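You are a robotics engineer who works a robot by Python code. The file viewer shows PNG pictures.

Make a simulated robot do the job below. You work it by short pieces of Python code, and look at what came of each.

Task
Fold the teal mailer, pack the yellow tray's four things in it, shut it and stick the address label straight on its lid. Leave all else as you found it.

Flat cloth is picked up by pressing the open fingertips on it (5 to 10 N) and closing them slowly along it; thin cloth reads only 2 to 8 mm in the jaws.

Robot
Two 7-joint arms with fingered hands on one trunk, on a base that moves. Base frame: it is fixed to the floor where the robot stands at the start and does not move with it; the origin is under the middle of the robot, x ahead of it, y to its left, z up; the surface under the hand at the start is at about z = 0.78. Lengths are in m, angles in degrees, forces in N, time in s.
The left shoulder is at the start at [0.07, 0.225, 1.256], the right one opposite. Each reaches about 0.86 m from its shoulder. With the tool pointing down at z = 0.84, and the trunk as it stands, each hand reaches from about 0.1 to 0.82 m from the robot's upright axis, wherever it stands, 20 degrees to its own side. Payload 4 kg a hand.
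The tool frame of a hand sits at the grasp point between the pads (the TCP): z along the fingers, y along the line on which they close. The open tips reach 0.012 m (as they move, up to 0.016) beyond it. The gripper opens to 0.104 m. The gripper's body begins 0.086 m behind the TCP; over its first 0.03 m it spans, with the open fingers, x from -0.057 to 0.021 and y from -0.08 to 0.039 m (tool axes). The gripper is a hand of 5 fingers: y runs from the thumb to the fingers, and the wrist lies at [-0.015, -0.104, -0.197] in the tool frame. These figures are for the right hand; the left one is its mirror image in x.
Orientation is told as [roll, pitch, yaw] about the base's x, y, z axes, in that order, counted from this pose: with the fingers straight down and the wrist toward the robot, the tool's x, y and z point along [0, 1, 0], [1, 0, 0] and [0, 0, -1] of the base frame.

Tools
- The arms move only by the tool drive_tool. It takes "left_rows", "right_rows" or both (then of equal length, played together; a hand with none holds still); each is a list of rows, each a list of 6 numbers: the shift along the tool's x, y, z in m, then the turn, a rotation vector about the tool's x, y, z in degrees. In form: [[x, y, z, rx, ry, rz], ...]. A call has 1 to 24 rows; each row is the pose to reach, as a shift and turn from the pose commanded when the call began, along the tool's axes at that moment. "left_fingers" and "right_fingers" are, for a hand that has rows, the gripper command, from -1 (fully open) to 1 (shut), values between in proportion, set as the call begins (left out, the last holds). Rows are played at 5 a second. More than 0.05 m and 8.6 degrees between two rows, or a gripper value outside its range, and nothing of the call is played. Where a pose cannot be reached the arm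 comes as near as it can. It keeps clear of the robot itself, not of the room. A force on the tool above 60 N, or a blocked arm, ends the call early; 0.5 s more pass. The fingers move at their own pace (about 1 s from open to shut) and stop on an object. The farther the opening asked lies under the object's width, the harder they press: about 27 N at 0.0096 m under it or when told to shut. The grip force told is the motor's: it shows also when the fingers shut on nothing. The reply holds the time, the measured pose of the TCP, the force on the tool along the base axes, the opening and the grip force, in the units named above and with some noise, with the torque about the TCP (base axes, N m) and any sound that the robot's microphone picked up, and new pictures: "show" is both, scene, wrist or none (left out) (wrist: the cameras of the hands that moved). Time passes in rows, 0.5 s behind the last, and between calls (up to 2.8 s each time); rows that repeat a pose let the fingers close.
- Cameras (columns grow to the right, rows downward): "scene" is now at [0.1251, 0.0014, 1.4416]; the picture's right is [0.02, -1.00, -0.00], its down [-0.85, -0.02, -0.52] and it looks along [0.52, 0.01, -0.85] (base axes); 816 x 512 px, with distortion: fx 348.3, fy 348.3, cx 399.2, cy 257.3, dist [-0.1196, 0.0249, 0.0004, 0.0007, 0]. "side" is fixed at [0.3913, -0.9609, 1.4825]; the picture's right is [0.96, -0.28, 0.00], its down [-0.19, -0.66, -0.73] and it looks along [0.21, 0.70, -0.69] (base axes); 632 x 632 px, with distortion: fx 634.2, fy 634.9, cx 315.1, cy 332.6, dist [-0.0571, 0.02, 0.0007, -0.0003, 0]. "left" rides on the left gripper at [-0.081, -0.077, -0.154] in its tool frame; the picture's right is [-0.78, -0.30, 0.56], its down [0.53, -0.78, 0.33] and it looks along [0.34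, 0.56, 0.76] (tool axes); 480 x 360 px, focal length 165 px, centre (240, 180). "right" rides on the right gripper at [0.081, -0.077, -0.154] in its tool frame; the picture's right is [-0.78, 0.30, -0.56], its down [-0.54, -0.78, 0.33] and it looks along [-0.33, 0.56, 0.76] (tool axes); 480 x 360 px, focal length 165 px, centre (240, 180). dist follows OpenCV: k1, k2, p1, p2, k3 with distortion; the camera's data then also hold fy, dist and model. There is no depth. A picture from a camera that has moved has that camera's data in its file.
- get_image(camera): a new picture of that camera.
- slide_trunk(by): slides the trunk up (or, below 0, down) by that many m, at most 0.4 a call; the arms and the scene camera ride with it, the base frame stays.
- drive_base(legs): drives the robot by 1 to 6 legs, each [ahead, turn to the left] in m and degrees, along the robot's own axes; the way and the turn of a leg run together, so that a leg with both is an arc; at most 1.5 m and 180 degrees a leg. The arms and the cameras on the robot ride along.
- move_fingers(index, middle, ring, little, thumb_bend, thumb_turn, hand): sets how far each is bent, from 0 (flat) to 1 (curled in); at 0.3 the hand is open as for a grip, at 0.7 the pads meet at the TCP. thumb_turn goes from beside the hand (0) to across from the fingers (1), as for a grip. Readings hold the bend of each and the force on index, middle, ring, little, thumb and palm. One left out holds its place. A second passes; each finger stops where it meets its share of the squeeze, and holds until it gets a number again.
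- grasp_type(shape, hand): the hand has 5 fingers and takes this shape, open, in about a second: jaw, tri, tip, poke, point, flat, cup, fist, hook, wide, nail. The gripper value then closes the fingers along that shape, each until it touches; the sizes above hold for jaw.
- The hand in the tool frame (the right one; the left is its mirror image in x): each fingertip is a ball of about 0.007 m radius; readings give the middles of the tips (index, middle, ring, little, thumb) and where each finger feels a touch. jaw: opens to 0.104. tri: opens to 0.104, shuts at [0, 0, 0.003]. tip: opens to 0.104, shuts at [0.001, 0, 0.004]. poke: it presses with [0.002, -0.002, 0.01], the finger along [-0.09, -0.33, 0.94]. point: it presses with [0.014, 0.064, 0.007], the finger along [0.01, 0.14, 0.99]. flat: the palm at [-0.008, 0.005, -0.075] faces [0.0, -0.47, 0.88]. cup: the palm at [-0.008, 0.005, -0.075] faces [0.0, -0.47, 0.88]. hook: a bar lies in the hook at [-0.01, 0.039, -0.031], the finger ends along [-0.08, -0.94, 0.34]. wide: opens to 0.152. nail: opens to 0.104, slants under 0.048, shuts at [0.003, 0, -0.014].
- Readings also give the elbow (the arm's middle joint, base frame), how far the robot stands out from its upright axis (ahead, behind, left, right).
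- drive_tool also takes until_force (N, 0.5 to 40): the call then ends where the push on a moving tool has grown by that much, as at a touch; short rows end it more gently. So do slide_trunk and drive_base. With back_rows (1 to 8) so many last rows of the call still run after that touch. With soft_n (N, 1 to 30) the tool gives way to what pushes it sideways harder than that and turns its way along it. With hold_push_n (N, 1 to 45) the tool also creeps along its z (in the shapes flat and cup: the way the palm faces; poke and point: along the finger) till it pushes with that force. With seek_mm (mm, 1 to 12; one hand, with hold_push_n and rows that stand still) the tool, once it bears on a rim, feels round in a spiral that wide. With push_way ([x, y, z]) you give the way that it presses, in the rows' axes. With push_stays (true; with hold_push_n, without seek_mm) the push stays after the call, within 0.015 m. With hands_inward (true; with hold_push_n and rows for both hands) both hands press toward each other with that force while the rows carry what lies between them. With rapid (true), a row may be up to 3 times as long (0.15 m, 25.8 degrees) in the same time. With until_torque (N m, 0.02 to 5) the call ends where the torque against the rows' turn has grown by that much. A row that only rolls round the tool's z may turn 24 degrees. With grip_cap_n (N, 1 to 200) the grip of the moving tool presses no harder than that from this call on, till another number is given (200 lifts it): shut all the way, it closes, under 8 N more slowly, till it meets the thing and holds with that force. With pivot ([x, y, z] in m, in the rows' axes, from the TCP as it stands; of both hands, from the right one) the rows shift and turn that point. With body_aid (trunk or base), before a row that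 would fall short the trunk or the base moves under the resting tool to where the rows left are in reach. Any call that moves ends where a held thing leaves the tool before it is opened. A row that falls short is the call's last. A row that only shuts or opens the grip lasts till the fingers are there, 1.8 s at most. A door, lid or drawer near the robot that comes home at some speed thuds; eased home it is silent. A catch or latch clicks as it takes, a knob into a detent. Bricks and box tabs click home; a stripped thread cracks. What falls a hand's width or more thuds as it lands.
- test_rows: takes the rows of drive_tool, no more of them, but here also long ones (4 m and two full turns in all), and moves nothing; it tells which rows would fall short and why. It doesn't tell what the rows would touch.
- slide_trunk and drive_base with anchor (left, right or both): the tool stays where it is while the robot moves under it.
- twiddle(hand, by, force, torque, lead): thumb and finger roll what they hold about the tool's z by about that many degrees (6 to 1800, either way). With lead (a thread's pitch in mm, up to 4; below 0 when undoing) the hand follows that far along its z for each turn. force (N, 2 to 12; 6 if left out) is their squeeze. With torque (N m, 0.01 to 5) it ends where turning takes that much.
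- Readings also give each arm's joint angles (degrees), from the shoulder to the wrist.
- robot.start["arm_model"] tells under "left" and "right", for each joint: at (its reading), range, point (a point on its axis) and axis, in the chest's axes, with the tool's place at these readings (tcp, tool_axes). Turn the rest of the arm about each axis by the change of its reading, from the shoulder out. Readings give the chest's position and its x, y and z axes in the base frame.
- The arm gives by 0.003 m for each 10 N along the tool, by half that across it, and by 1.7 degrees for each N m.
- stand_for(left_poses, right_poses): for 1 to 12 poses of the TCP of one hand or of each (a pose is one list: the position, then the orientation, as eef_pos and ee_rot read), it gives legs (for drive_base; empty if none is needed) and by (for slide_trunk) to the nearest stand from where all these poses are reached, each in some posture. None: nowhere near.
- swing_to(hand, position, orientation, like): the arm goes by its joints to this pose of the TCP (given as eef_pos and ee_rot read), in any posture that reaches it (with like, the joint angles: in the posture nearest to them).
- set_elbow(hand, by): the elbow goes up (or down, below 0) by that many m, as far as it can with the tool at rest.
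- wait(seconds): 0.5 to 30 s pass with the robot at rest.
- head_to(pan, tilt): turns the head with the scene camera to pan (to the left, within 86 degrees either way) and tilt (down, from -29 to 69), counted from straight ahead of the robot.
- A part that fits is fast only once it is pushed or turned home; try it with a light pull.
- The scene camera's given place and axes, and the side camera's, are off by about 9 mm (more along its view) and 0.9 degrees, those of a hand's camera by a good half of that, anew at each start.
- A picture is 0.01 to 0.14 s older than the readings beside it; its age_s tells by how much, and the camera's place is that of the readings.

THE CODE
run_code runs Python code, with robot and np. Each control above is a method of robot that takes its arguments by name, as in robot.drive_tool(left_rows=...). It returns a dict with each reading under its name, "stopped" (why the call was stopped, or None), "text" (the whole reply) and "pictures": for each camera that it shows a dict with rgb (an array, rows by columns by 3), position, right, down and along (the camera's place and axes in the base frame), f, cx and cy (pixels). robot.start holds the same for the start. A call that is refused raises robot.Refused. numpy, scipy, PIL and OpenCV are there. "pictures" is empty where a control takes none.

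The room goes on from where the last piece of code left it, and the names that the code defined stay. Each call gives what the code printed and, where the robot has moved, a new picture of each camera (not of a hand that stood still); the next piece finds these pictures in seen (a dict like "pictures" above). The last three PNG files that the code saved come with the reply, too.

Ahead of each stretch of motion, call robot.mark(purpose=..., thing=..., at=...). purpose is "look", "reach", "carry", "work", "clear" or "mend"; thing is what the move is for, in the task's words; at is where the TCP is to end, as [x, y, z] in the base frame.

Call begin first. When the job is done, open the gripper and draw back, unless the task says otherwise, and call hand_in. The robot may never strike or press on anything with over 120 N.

Request:
begin()

```text
The code runs in /workdir/runs/start0.
time: 0.0
left_eef_pos: [0.497, 0.1044, 1.0327]
left_ee_rot: [-0.1, 0.0, 0.0]
left_contact_force: [-0.2, -0.1, -0.3]
left_moment: [-0.01, 0.01, -0.02]
left_grip_width: 0.1038
left_finger_force: 0.1
left_shape: jaw
left_bend: [0.3, 0.3, 0.3, 0.3, 0.3, 0.97]
left_finger forces: [0.0, 0.1, 0.1, 0.0, 0.0, 0.0]
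left_fingertips: [[-0.006, 0.0584, 0.0033], [0.0105, 0.0589, 0.0047], [0.0277, 0.0604, 0.0005], [0.0428, 0.0572, -0.0184], [0.0, -0.0584, 0.002]]
left_joint angles: [29.4, 2.0, -22.5, 122.9, -1.3, -115.2, 22.1]
left_elbow: [0.2477, 0.2309, 0.9765]
right_eef_pos: [0.4391, -0.2058, 1.0031]
right_ee_rot: [0.1, 0.0, -0.1]
right_contact_force: [0.3, -0.8, -0.4]
right_moment: [0.02, -0.02, 0.02]
right_grip_width: 0.1035
right_finger_force: 0.0
right_shape: jaw
right_bend: [0.3, 0.3, 0.3, 0.3, 0.3, 0.97]
right_finger forces: [0.0, 0.0, 0.1, 0.1, 0.0, 0.1]
right_fingertips: [[0.006, 0.0585, 0.003], [-0.0111, 0.0592, 0.004], [-0.0272, 0.0591, -0.0003], [-0.0433, 0.0569, -0.0187], [-0.0003, -0.0592, 0.0024]]
right_joint angles: [73.5, 63.7, -84.9, 137.4, 41.9, -79.2, 77.4]
right_elbow: [0.2295, -0.5126, 1.2114]
trunk travel left (down, up): [-0.751, 0.189]
robot x, y, heading: [-0.0027, 0.0013, 0.0]
stands out: [0.574, 0.27, 0.308, 0.576]
chest position: [0.0003, -0.0002, 1.2558]
chest axes: [[1.0, 0.0, -0.0002], [0.0, 1.0, 0.0001], [0.0002, -0.0001, 1.0]]
head pan, tilt: [1.1, 58.6]
at 0 s; pictures: scene, right, left, side
```

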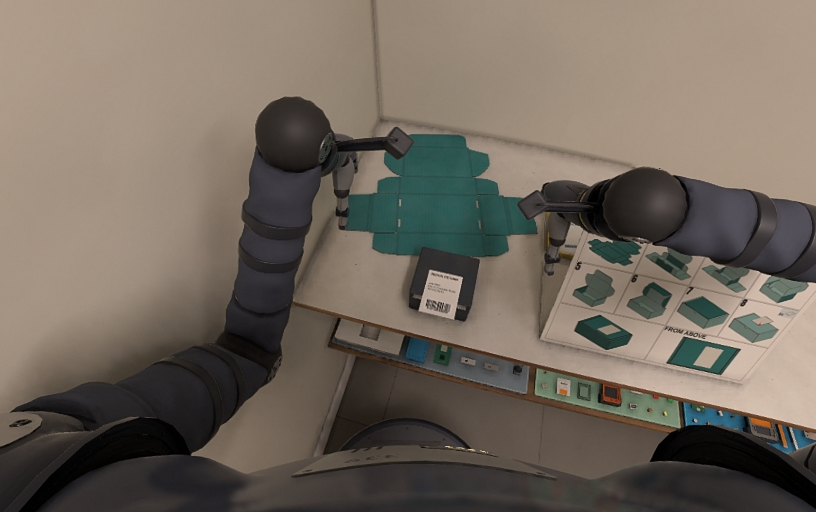

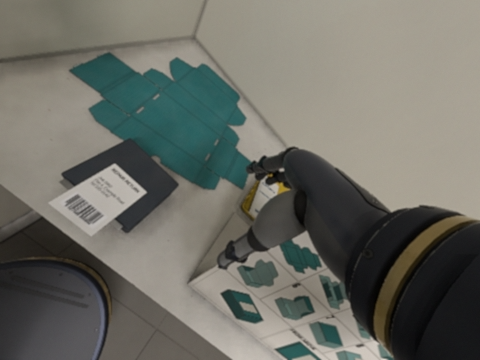

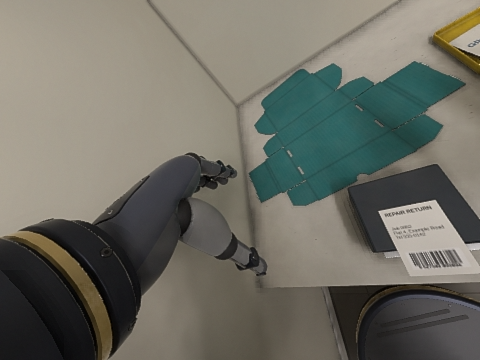

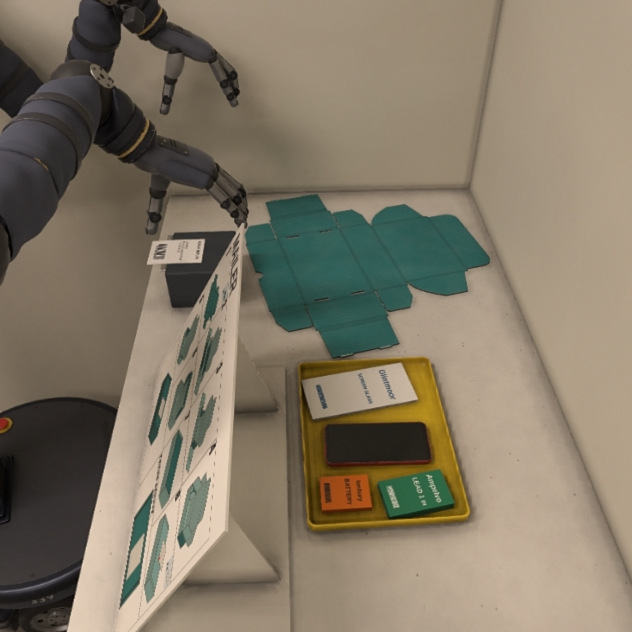

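```python
import cv2, numpy as np
from PIL import Image
print(robot.start.keys())
for k,v in robot.start['pictures'].items():
    print(k,{a:(b if a!='rgb' else b.shape) for a,b in v.items()})
print(robot.start['arm_model'])
def save(img,name,box=None,s=1):
    if box is not None:
        x0,y0,x1,y1=box; img=img[y0:y1,x0:x1]
    img=cv2.resize(img,None,fx=s,fy=s,interpolation=cv2.INTER_CUBIC)
    Image.fromarray(img).save(name)
P0=robot.start['pictures']
save(P0['scene']['rgb'],'a.png',(520,200,816,400),5)
save(P0['scene']['rgb'],'b.png',(320,110,570,340),5)
save(P0['side']['rgb'],'c.png',(130,170,510,550),3)
import os; print(os.getcwd())
```

```text
dict_keys(['stopped', 'text', 'time', 'left_eef_pos', 'left_ee_rot', 'left_contact_force', 'left_moment', 'left_grip_width', 'left_finger_force', 'left_shape', 'left_bend', 'left_finger forces', 'left_fingertips', 'left_joint angles', 'left_elbow', 'right_eef_pos', 'right_ee_rot', 'right_contact_force', 'right_moment', 'right_grip_width', 'right_finger_force', 'right_shape', 'right_bend', 'right_finger forces', 'right_fingertips', 'right_joint angles', 'right_elbow', 'trunk travel left (down, up)', 'robot x, y, heading', 'stands out', 'chest position', 'chest axes', 'head pan, tilt', 'pictures', 'arm_model'])
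scene {'position': array([1.2510e-01, 1.4000e-03, 1.4416e+00]), 'right': array([ 1.850e-02, -9.998e-01, -1.000e-04]), 'down': array([-0.8536, -0.0157, -0.5207]), 'along': array([ 0.5206,  0.0097, -0.8537]), 'f': 348.3, 'cx': 399.2, 'cy': 257.3, 'fy': 348.3, 'dist': array([-0.1196,  0.0249,  0.0004,  0.0007,  0.    ]), 'model': 'radial', 'age_s': 0.037, 'rgb': (512, 816, 3)}
right {'position': array([ 0.3635, -0.1236,  1.1571]), 'right': array([ 0.2954, -0.7763,  0.557 ]), 'down': array([-0.7775, -0.5342, -0.3322]), 'along': array([ 0.5553, -0.3349, -0.7612]), 'f': 165.2, 'cx': 240.0, 'cy': 180.0, 'age_s': 0.047, 'rgb': (360, 480, 3)}
left {'position': array([0.4202, 0.0235, 1.1868]), 'right': array([-0.2969, -0.7757, -0.5569]), 'down': array([-0.7769,  0.5352, -0.3315]), 'along': array([ 0.5553,  0.3343, -0.7615]), 'f': 165.2, 'cx': 240.0, 'cy': 180.0, 'age_s': 0.037, 'rgb': (360, 480, 3)}
side {'position': array([ 0.3913, -0.9609,  1.4825]), 'right': array([ 0.959 , -0.2833,  0.    ]), 'down': array([-0.1948, -0.6596, -0.7259]), 'along': array([ 0.2056,  0.6962, -0.6877]), 'f': 634.2, 'cx': 315.1, 'cy': 332.6, 'fy': 634.9, 'dist': array([-0.0571,  0.02  ,  0.0007, -0.0003,  0.    ]), 'model': 'radial', 'age_s': 0.035, 'rgb': (632, 632, 3)}
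{'left': {'at': [29.36, 1.98, -22.54, 122.94, -1.26, -115.17, 22.07], 'range': [[-66.0, 170.0], [-23.0, 147.0], [-147.0, 147.0], [2.0, 144.0], [-164.0, 164.0], [-115.0, 115.0], [-172.0, 172.0]], 'point': [[0.0698, 0.1551, 0.0001], [0.0698, 0.2251, 0.0001], [0.1183, 0.2285, -0.0862], [0.2478, 0.2288, -0.2785], [0.3059, 0.1915, -0.2046], [0.3933, 0.1198, -0.0267], [0.4264, 0.1198, -0.0706]], 'axis': [[0.0, -1.0, 0.0001], [0.8715, 0.0001, 0.4904], [-0.4901, -0.0344, 0.871], [-0.3184, -0.9231, -0.2156], [-0.4145, 0.3402, -0.8441], [-0.2995, -0.9268, -0.2264], [-0.6015, -0.0008, 0.7989]], 'slides': [False, False, False, False, False, False, False], 'tcp': [0.4977, 0.1049, -0.224], 'tool_axes': [[-0.0007, 1.0, 0.0004], [1.0, 0.0007, -0.0004], [-0.0004, 0.0004, -1.0]]}, 'right': {'at': [73.5, 63.75, -84.93, 137.39, 41.93, -79.16, 77.44], 'range': [[-66.0, 170.0], [-23.0, 147.0], [-147.0, 147.0], [2.0, 144.0], [-164.0, 164.0], [-115.0, 115.0], [-172.0, 172.0]], 'point': [[0.0698, -0.1549, 0.0001], [0.0698, -0.2249, 0.0001], [0.1118, -0.3137, -0.0123], [0.2274, -0.512, -0.0447], [0.2744, -0.4226, -0.0511], [0.3344, -0.2206, -0.0557], [0.3675, -0.2207, -0.0996]], 'axis': [[0.0, -1.0, 0.0001], [-0.2839, -0.0001, -0.9588], [0.4241, -0.8969, -0.1255], [0.2068, -0.039, 0.9776], [0.2848, 0.9583, -0.022], [0.7793, -0.2181, 0.5874], [0.6018, -0.001, -0.7987]], 'slides': [False, False, False, False, False, False, False], 'tcp': [0.4388, -0.2058, -0.2529], 'tool_axes': [[0.0011, 1.0, -0.0004], [1.0, -0.0011, -0.0001], [-0.0001, -0.0004, -1.0]]}}
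/workdir/runs/start0
at 0 s; pictures: a.png, b.png, c.png
```

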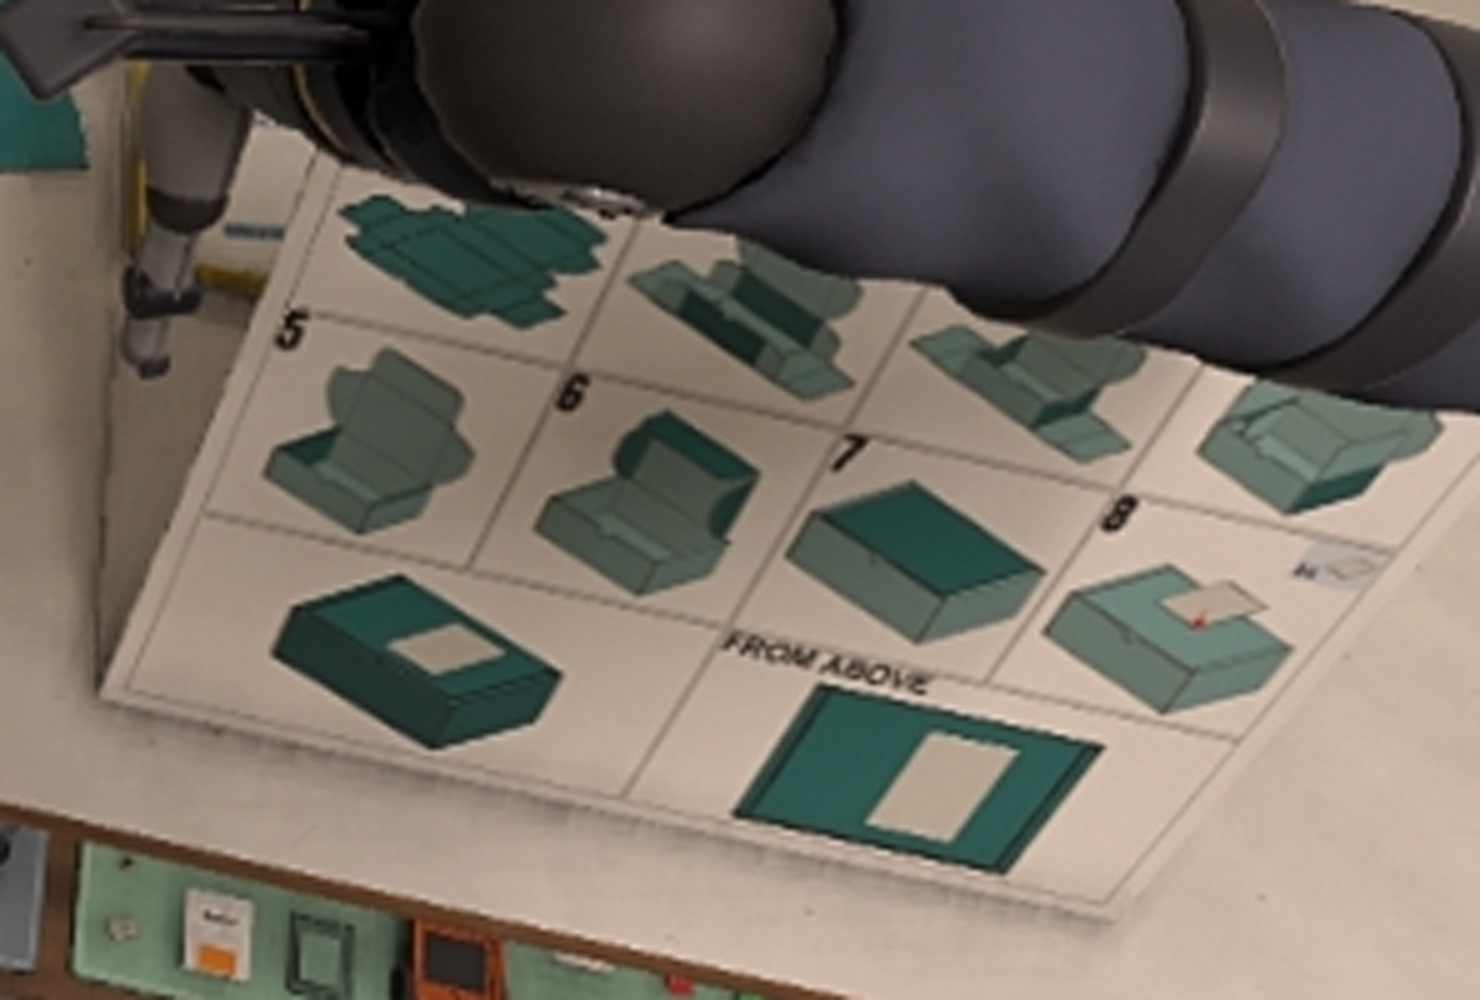

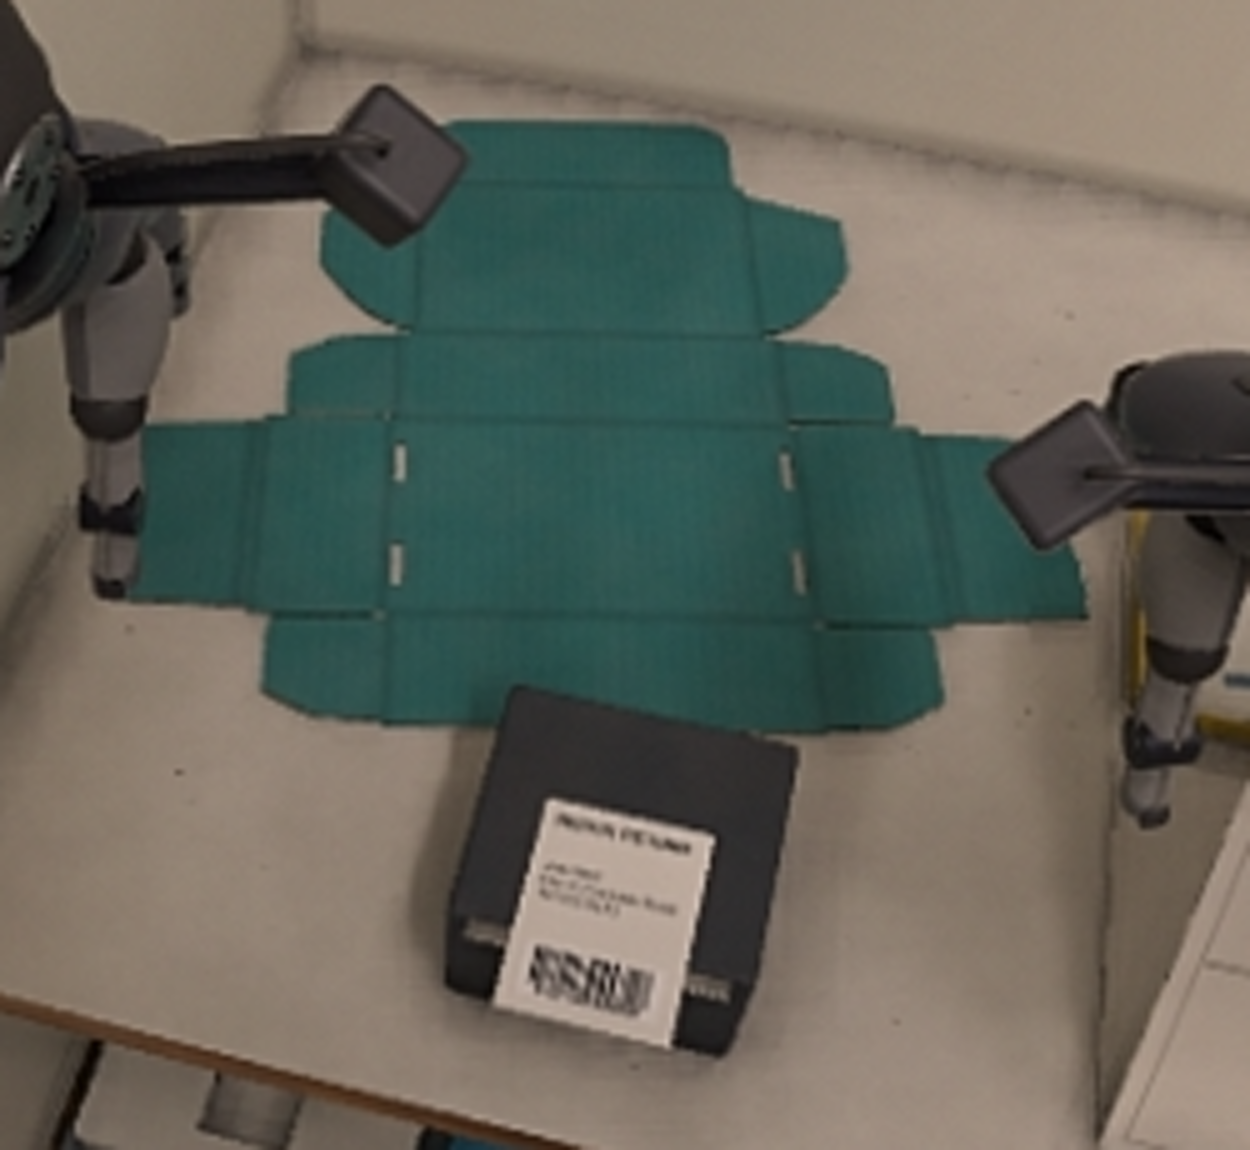

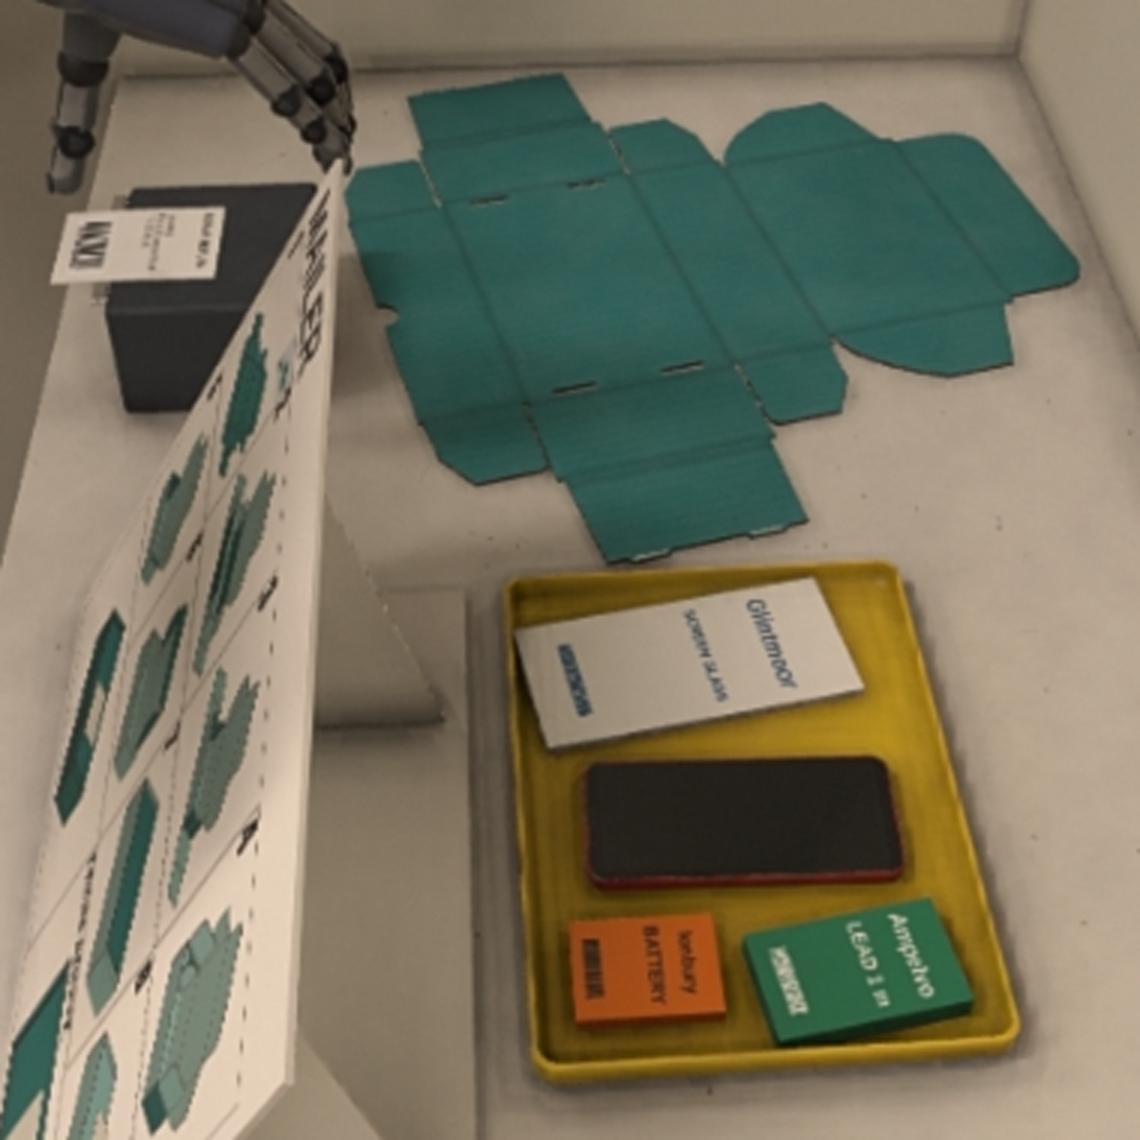

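```python
def camR(c): return np.array([c['right'],c['down'],c['along']],float)
def proj(c,P):
    P=np.atleast_2d(np.asarray(P,float))
    q=(P-np.array(c['position']))@camR(c).T
    x=q[:,0]/q[:,2]; y=q[:,1]/q[:,2]
    d=c.get('dist',None)
    if d is not None:
        k1,k2,p1,p2,k3=d; r2=x*x+y*y; g=1+k1*r2+k2*r2*r2+k3*r2**3
        x,y=x*g+2*p1*x*y+p2*(r2+2*x*x), y*g+p1*(r2+2*y*y)+2*p2*x*y
    uv=np.stack([c['f']*x+c['cx'],c.get('fy',c['f'])*y+c['cy']],1)
    uv[q[:,2]<=0.005]=-1e4
    return uv
def ray(c,uv):
    uv=np.atleast_2d(np.asarray(uv,float))
    K=np.array([[c['f'],0,c['cx']],[0,c.get('fy',c['f']),c['cy']],[0,0,1]])
    d=c.get('dist',None); d=np.zeros(5) if d is None else np.array(d)
    n=cv2.undistortPointsIter(uv.reshape(-1,1,2),K,d,None,None,(3,100,1e-10)).reshape(-1,2)
    v=np.c_[n,np.ones(len(n))]@camR(c)
    return v/np.linalg.norm(v,axis=1)[:,None]
def onz(c,uv,z):
    v=ray(c,uv); o=np.array(c['position']); t=(z-o[2])/v[:,2]
    return o+v*t[:,None]
def tri(obs):
    A=np.zeros((3,3)); b=np.zeros(3)
    for c,uv in obs:
        v=ray(c,uv)[0]; M=np.eye(3)-np.outer(v,v); A+=M; b+=M@np.array(c['position'])
    p=np.linalg.solve(A,b)
    return p,[np.round(proj(c,p)[0]-np.array(uv),1) for c,uv in obs]
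def topview(c,z,x0,x1,y0,y1,res=0.0005,grid=0.05,name=None):
    xs=np.arange(x1,x0,-res); ys=np.arange(y1,y0,-res)
    X,Y=np.meshgrid(xs,ys,indexing='ij')
    uv=proj(c,np.stack([X.ravel(),Y.ravel(),np.full(X.size,z)],1)).astype(np.float32)
    im=cv2.remap(c['rgb'],uv[:,0].reshape(X.shape),uv[:,1].reshape(X.shape),cv2.INTER_CUBIC)
    im=np.ascontiguousarray(im)
    if grid:
        for x in np.arange(np.ceil(x0/grid)*grid,x1,grid):
            r=int(round((x1-x)/res)); cv2.line(im,(0,r),(12,r),(255,255,0),1); cv2.putText(im,'%.2f'%x,(14,r+4),0,0.45,(255,255,0),1)
            for y in np.arange(np.ceil(y0/grid)*grid,y1,grid):
                cc=int(round((y1-y)/res)); cv2.drawMarker(im,(cc,r),(255,0,0),cv2.MARKER_CROSS,7,1)
        for y in np.arange(np.ceil(y0/grid)*grid,y1,grid):
            cc=int(round((y1-y)/res)); cv2.putText(im,'%.2f'%y,(cc-18,14),0,0.45,(255,255,0),1)
    if name: Image.fromarray(im).save(name)
    return im
topview(P0['scene'],0.78,0.25,1.0,-0.7,0.3,0.0007,name='a.png')
topview(P0['side'],0.78,0.25,1.0,-0.7,0.3,0.0007,name='b.png')
topview(P0['left'],0.78,0.25,1.0,-0.7,0.3,0.0007,name='c.png');
```

```text
at 0 s; pictures: a.png, b.png, c.png
```

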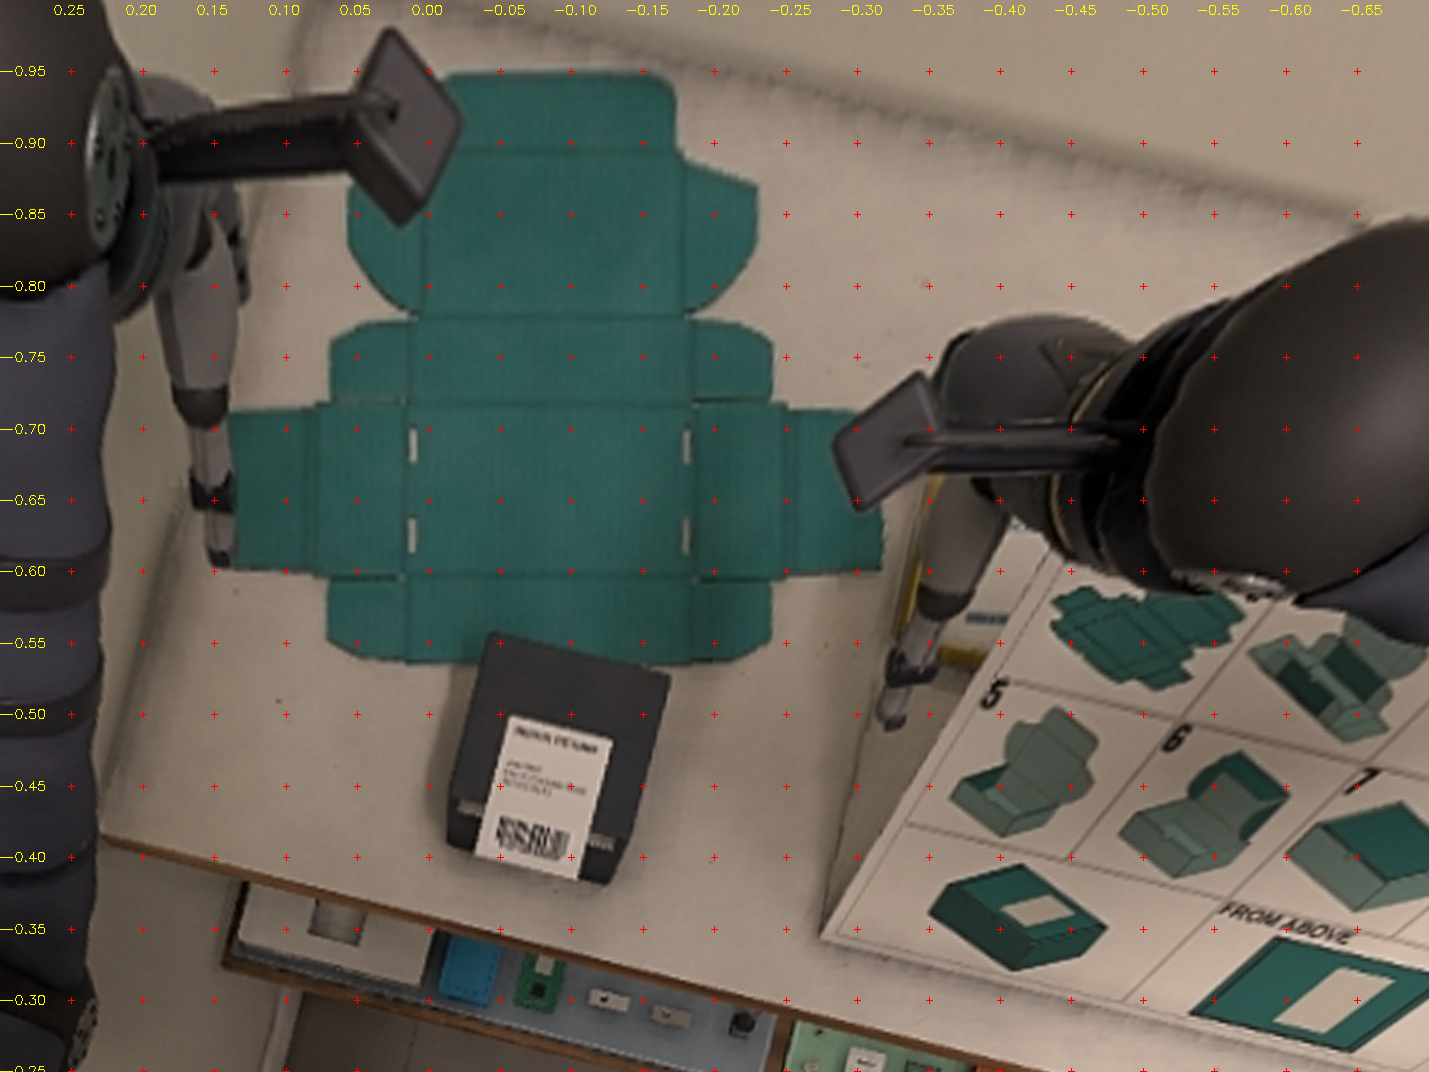

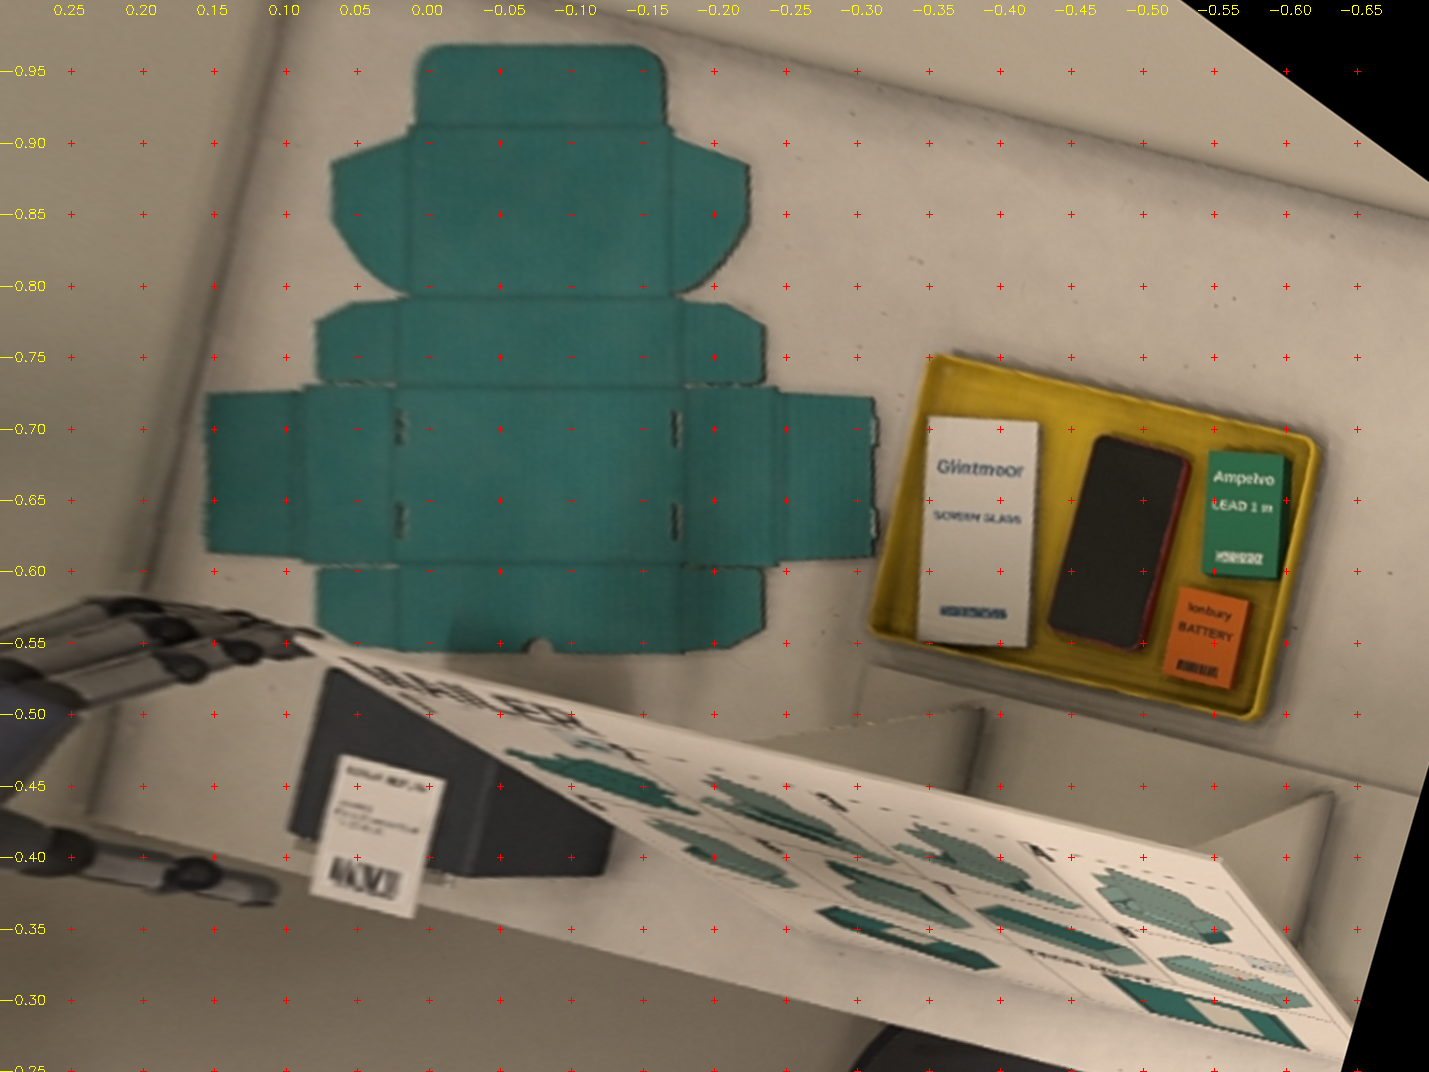

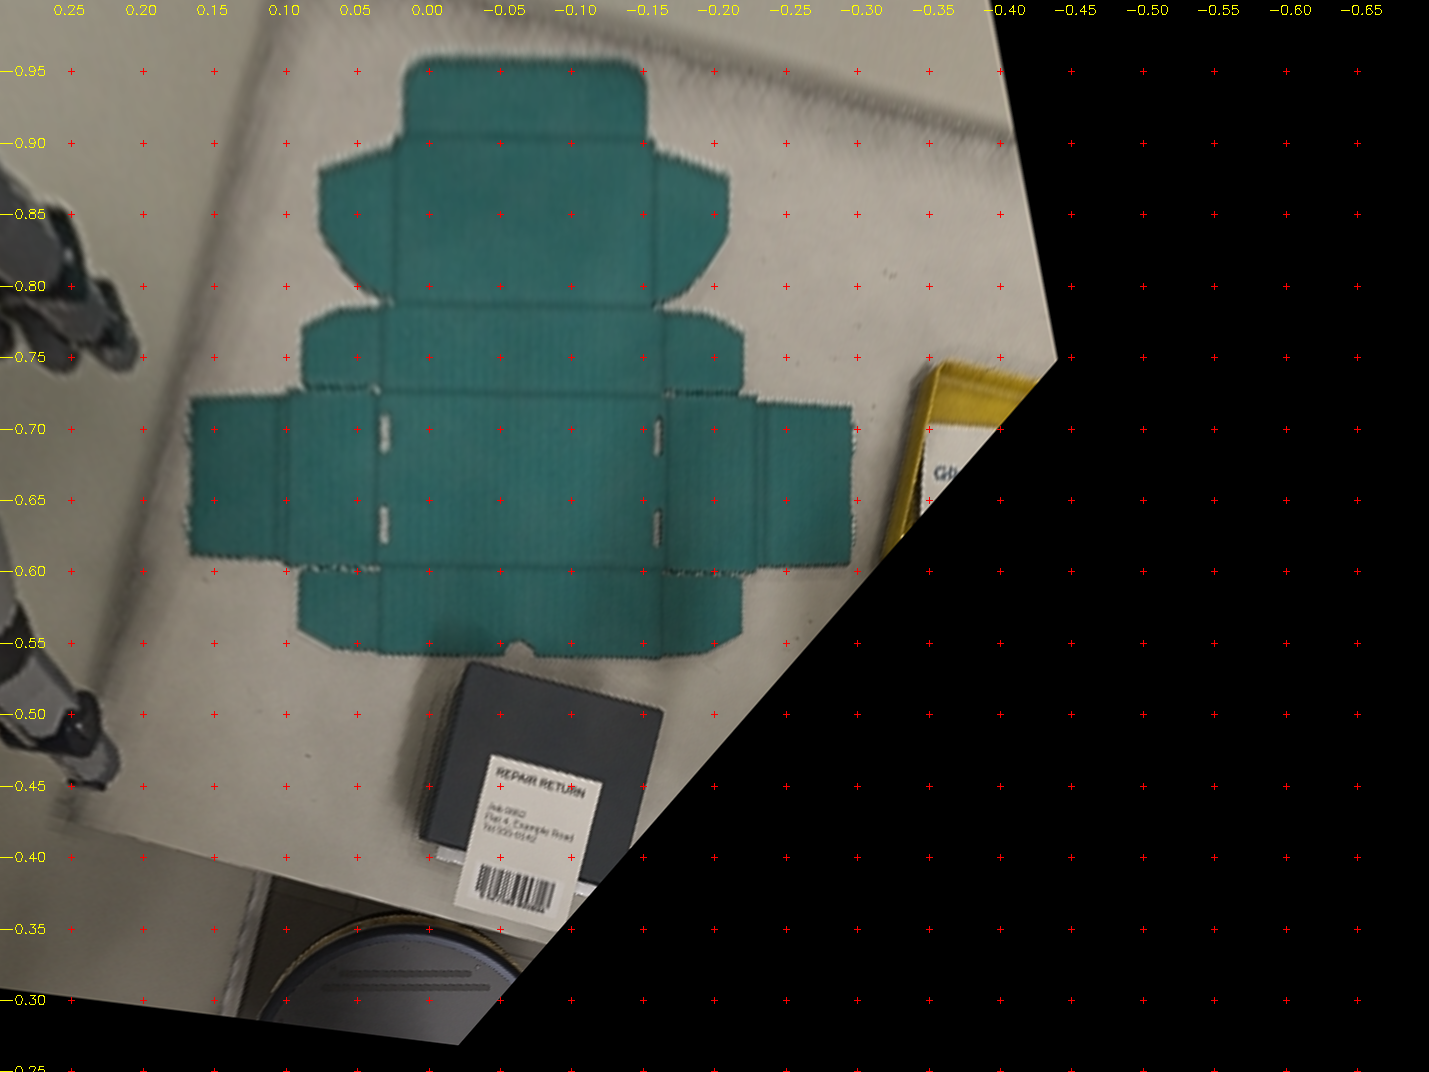

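```python
def avg(cam,n=6):
    ims=[];c=None
    for i in range(n):
        r=robot.get_image(camera=cam); c=r['pictures'][cam]; ims.append(c['rgb'].astype(np.float32))
    c=dict(c); c['rgb']=np.clip(np.mean(ims,0)+0.5,0,255).astype(np.uint8); return c,r
A0={}
for cam in ['scene','side','left','right']:
    A0[cam],r=avg(cam,8)
print(r['text'][:600]); print(r.keys())
def zoom(c,box,s,name,pts=None,gain=1.0,step=10):
    x0,y0,x1,y1=box
    img=c['rgb'] if isinstance(c,dict) else c
    im=np.clip(img[y0:y1,x0:x1].astype(np.float32)*gain,0,255).astype(np.uint8)
    im=np.ascontiguousarray(cv2.resize(im,None,fx=s,fy=s,interpolation=cv2.INTER_CUBIC))
    for x in range((x0//step+1)*step,x1,step):
        X=int((x-x0+0.5)*s); cv2.line(im,(X,0),(X,6),(255,255,0),1)
        if x%(2*step)==0: cv2.putText(im,str(x),(X-12,18),0,0.4,(255,255,0),1)
    for y in range((y0//step+1)*step,y1,step):
        Y=int((y-y0+0.5)*s); cv2.line(im,(0,Y),(6,Y),(255,255,0),1)
        if y%(2*step)==0: cv2.putText(im,str(y),(8,Y+4),0,0.4,(255,255,0),1)
    if pts is not None:
        for u,v in pts:
            if abs(u)<5000: cv2.drawMarker(im,(int((u-x0+0.5)*s),int((v-y0+0.5)*s)),(255,0,0),cv2.MARKER_CROSS,9,1)
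    Image.fromarray(im).save(name); return im
zoom(A0['side'],(235,185,500,370),6,'a.png',gain=1.3)
zoom(A0['left'],(240,50,480,220),6,'b.png',gain=1.3)
zoom(A0['right'],(55,40,265,200),7,'c.png',gain=1.3);
```

```text
taken
dict_keys(['stopped', 'text', 'taken', 'pictures'])
at 0 s; pictures: a.png, b.png, c.png
```

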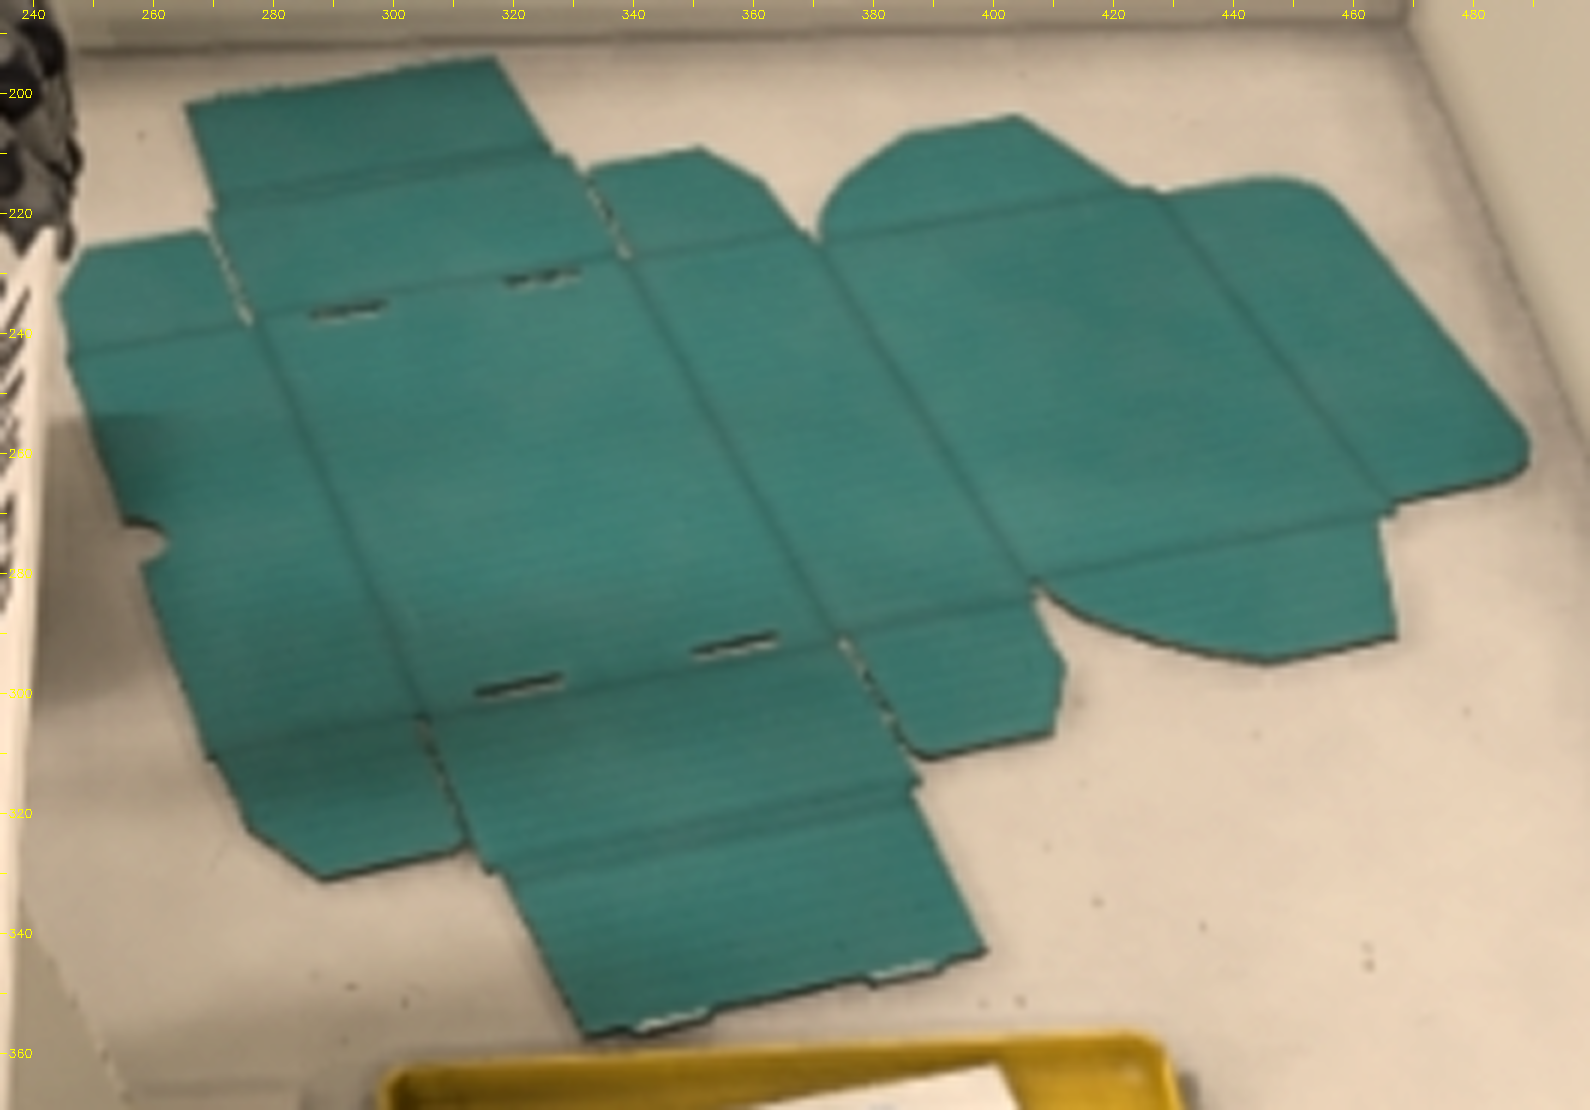

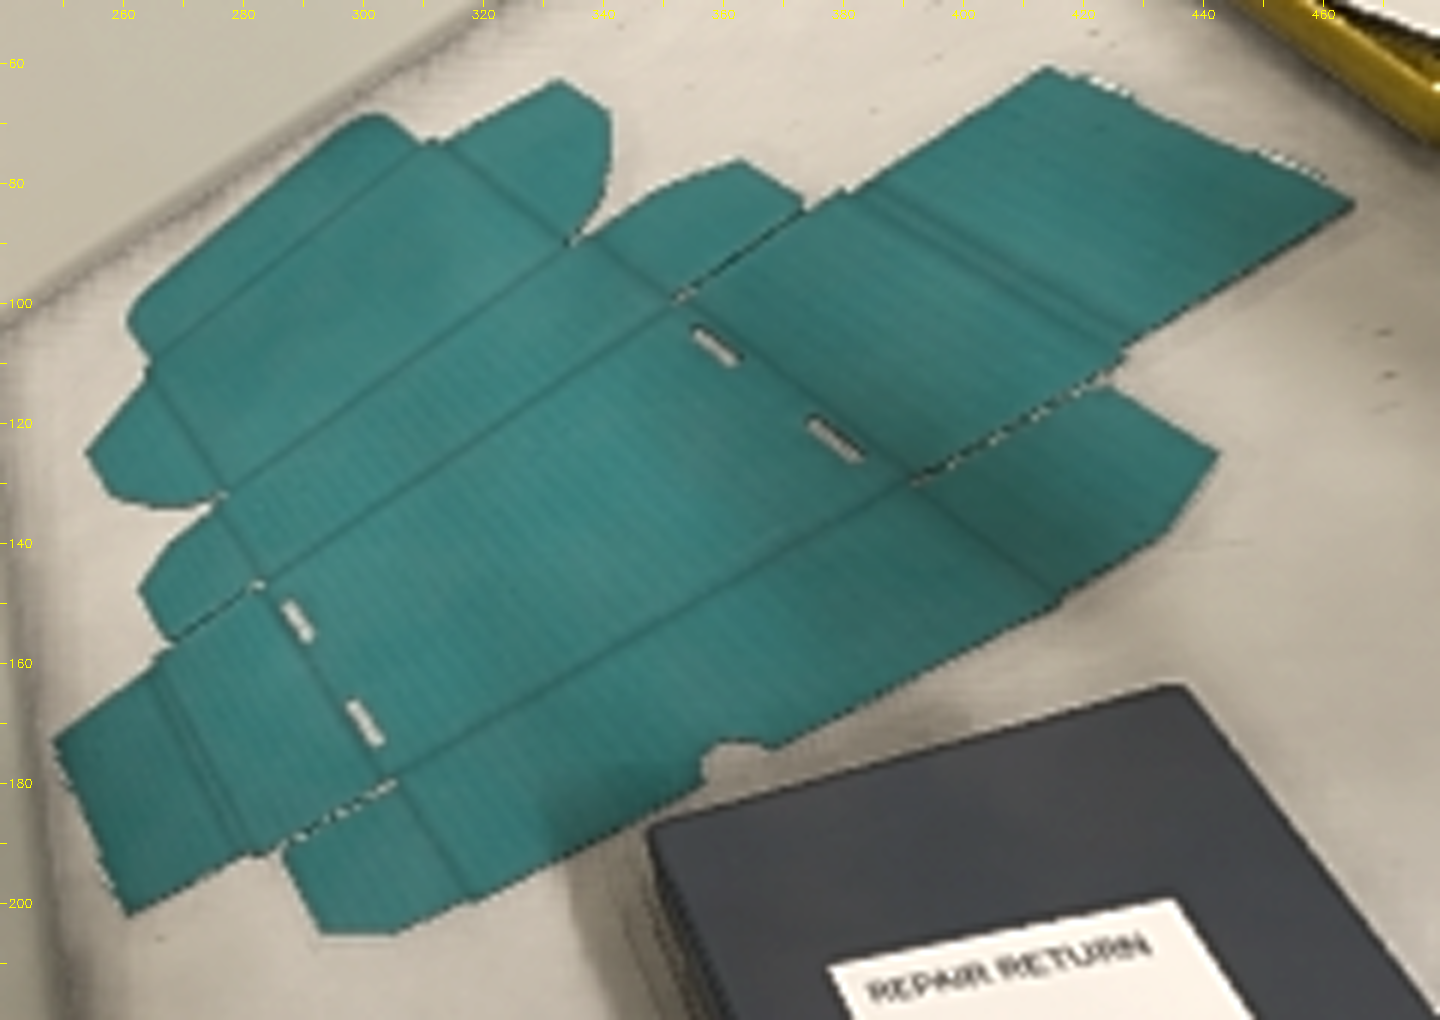

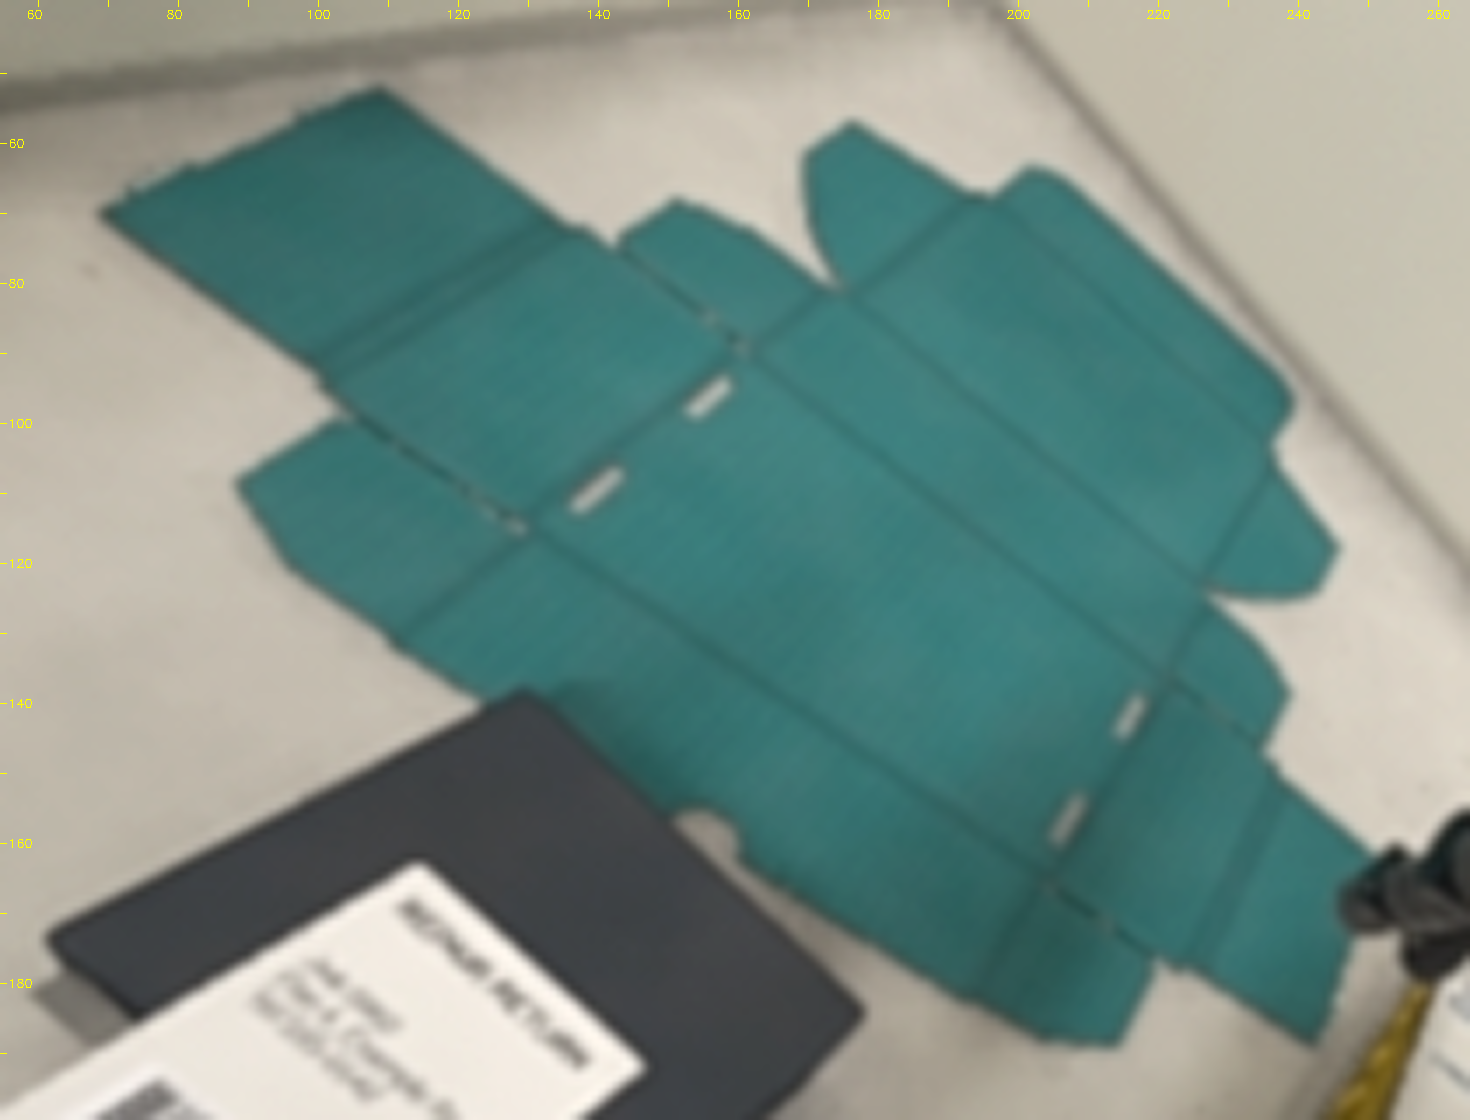

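```python
from scipy.spatial.transform import Rotation as Rot
R0=np.array([[0,1,0],[1,0,0],[0,0,-1.]]).T
def Rof(rpy): return Rot.from_euler('xyz',rpy,degrees=True).as_matrix()@R0
def rpyof(R): return Rot.from_matrix(R@R0.T).as_euler('xyz',degrees=True)
def tipsW(r,h):
    return np.array(r[h+'_eef_pos'])+np.array(r[h+'_fingertips'])@Rof(r[h+'_ee_rot']).T
S0=robot.start
TL=tipsW(S0,'left');TR=tipsW(S0,'right')
print(TL,TR)
zoom(A0['scene'],(325,120,570,335),6,'a.png',gain=1.4,pts=proj(A0['scene'],np.r_[TL,TR]))
zoom(A0['side'],(135,60,275,320),5,'b.png',gain=1.4,pts=proj(A0['side'],np.r_[TL,TR]))
i1=zoom(A0['left'],(190,140,480,300),5,'c.png',gain=1.4,pts=proj(A0['left'],np.r_[TL,TR]))
i2=zoom(A0['right'],(30,130,320,290),5,'c.png',gain=1.4,pts=proj(A0['right'],np.r_[TL,TR]))
Image.fromarray(np.vstack([i1,i2])).save('c.png')
```

```text
[[0.5554     0.09839425 1.02941048]
 [0.5559     0.11489178 1.02798168]
 [0.5574     0.13209909 1.03215166]
 [0.5542     0.14723205 1.05102527]
 [0.4386     0.10439651 1.0307    ]] [[ 0.49761039 -0.19989688  1.00011048]
 [ 0.49828055 -0.21699631  0.99908063]
 [ 0.49815244 -0.23310359  1.00335253]
 [ 0.49592428 -0.24923181  1.0217244 ]
 [ 0.37989957 -0.20599249  1.00069948]]
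at 0 s; pictures: a.png, b.png, c.png
```

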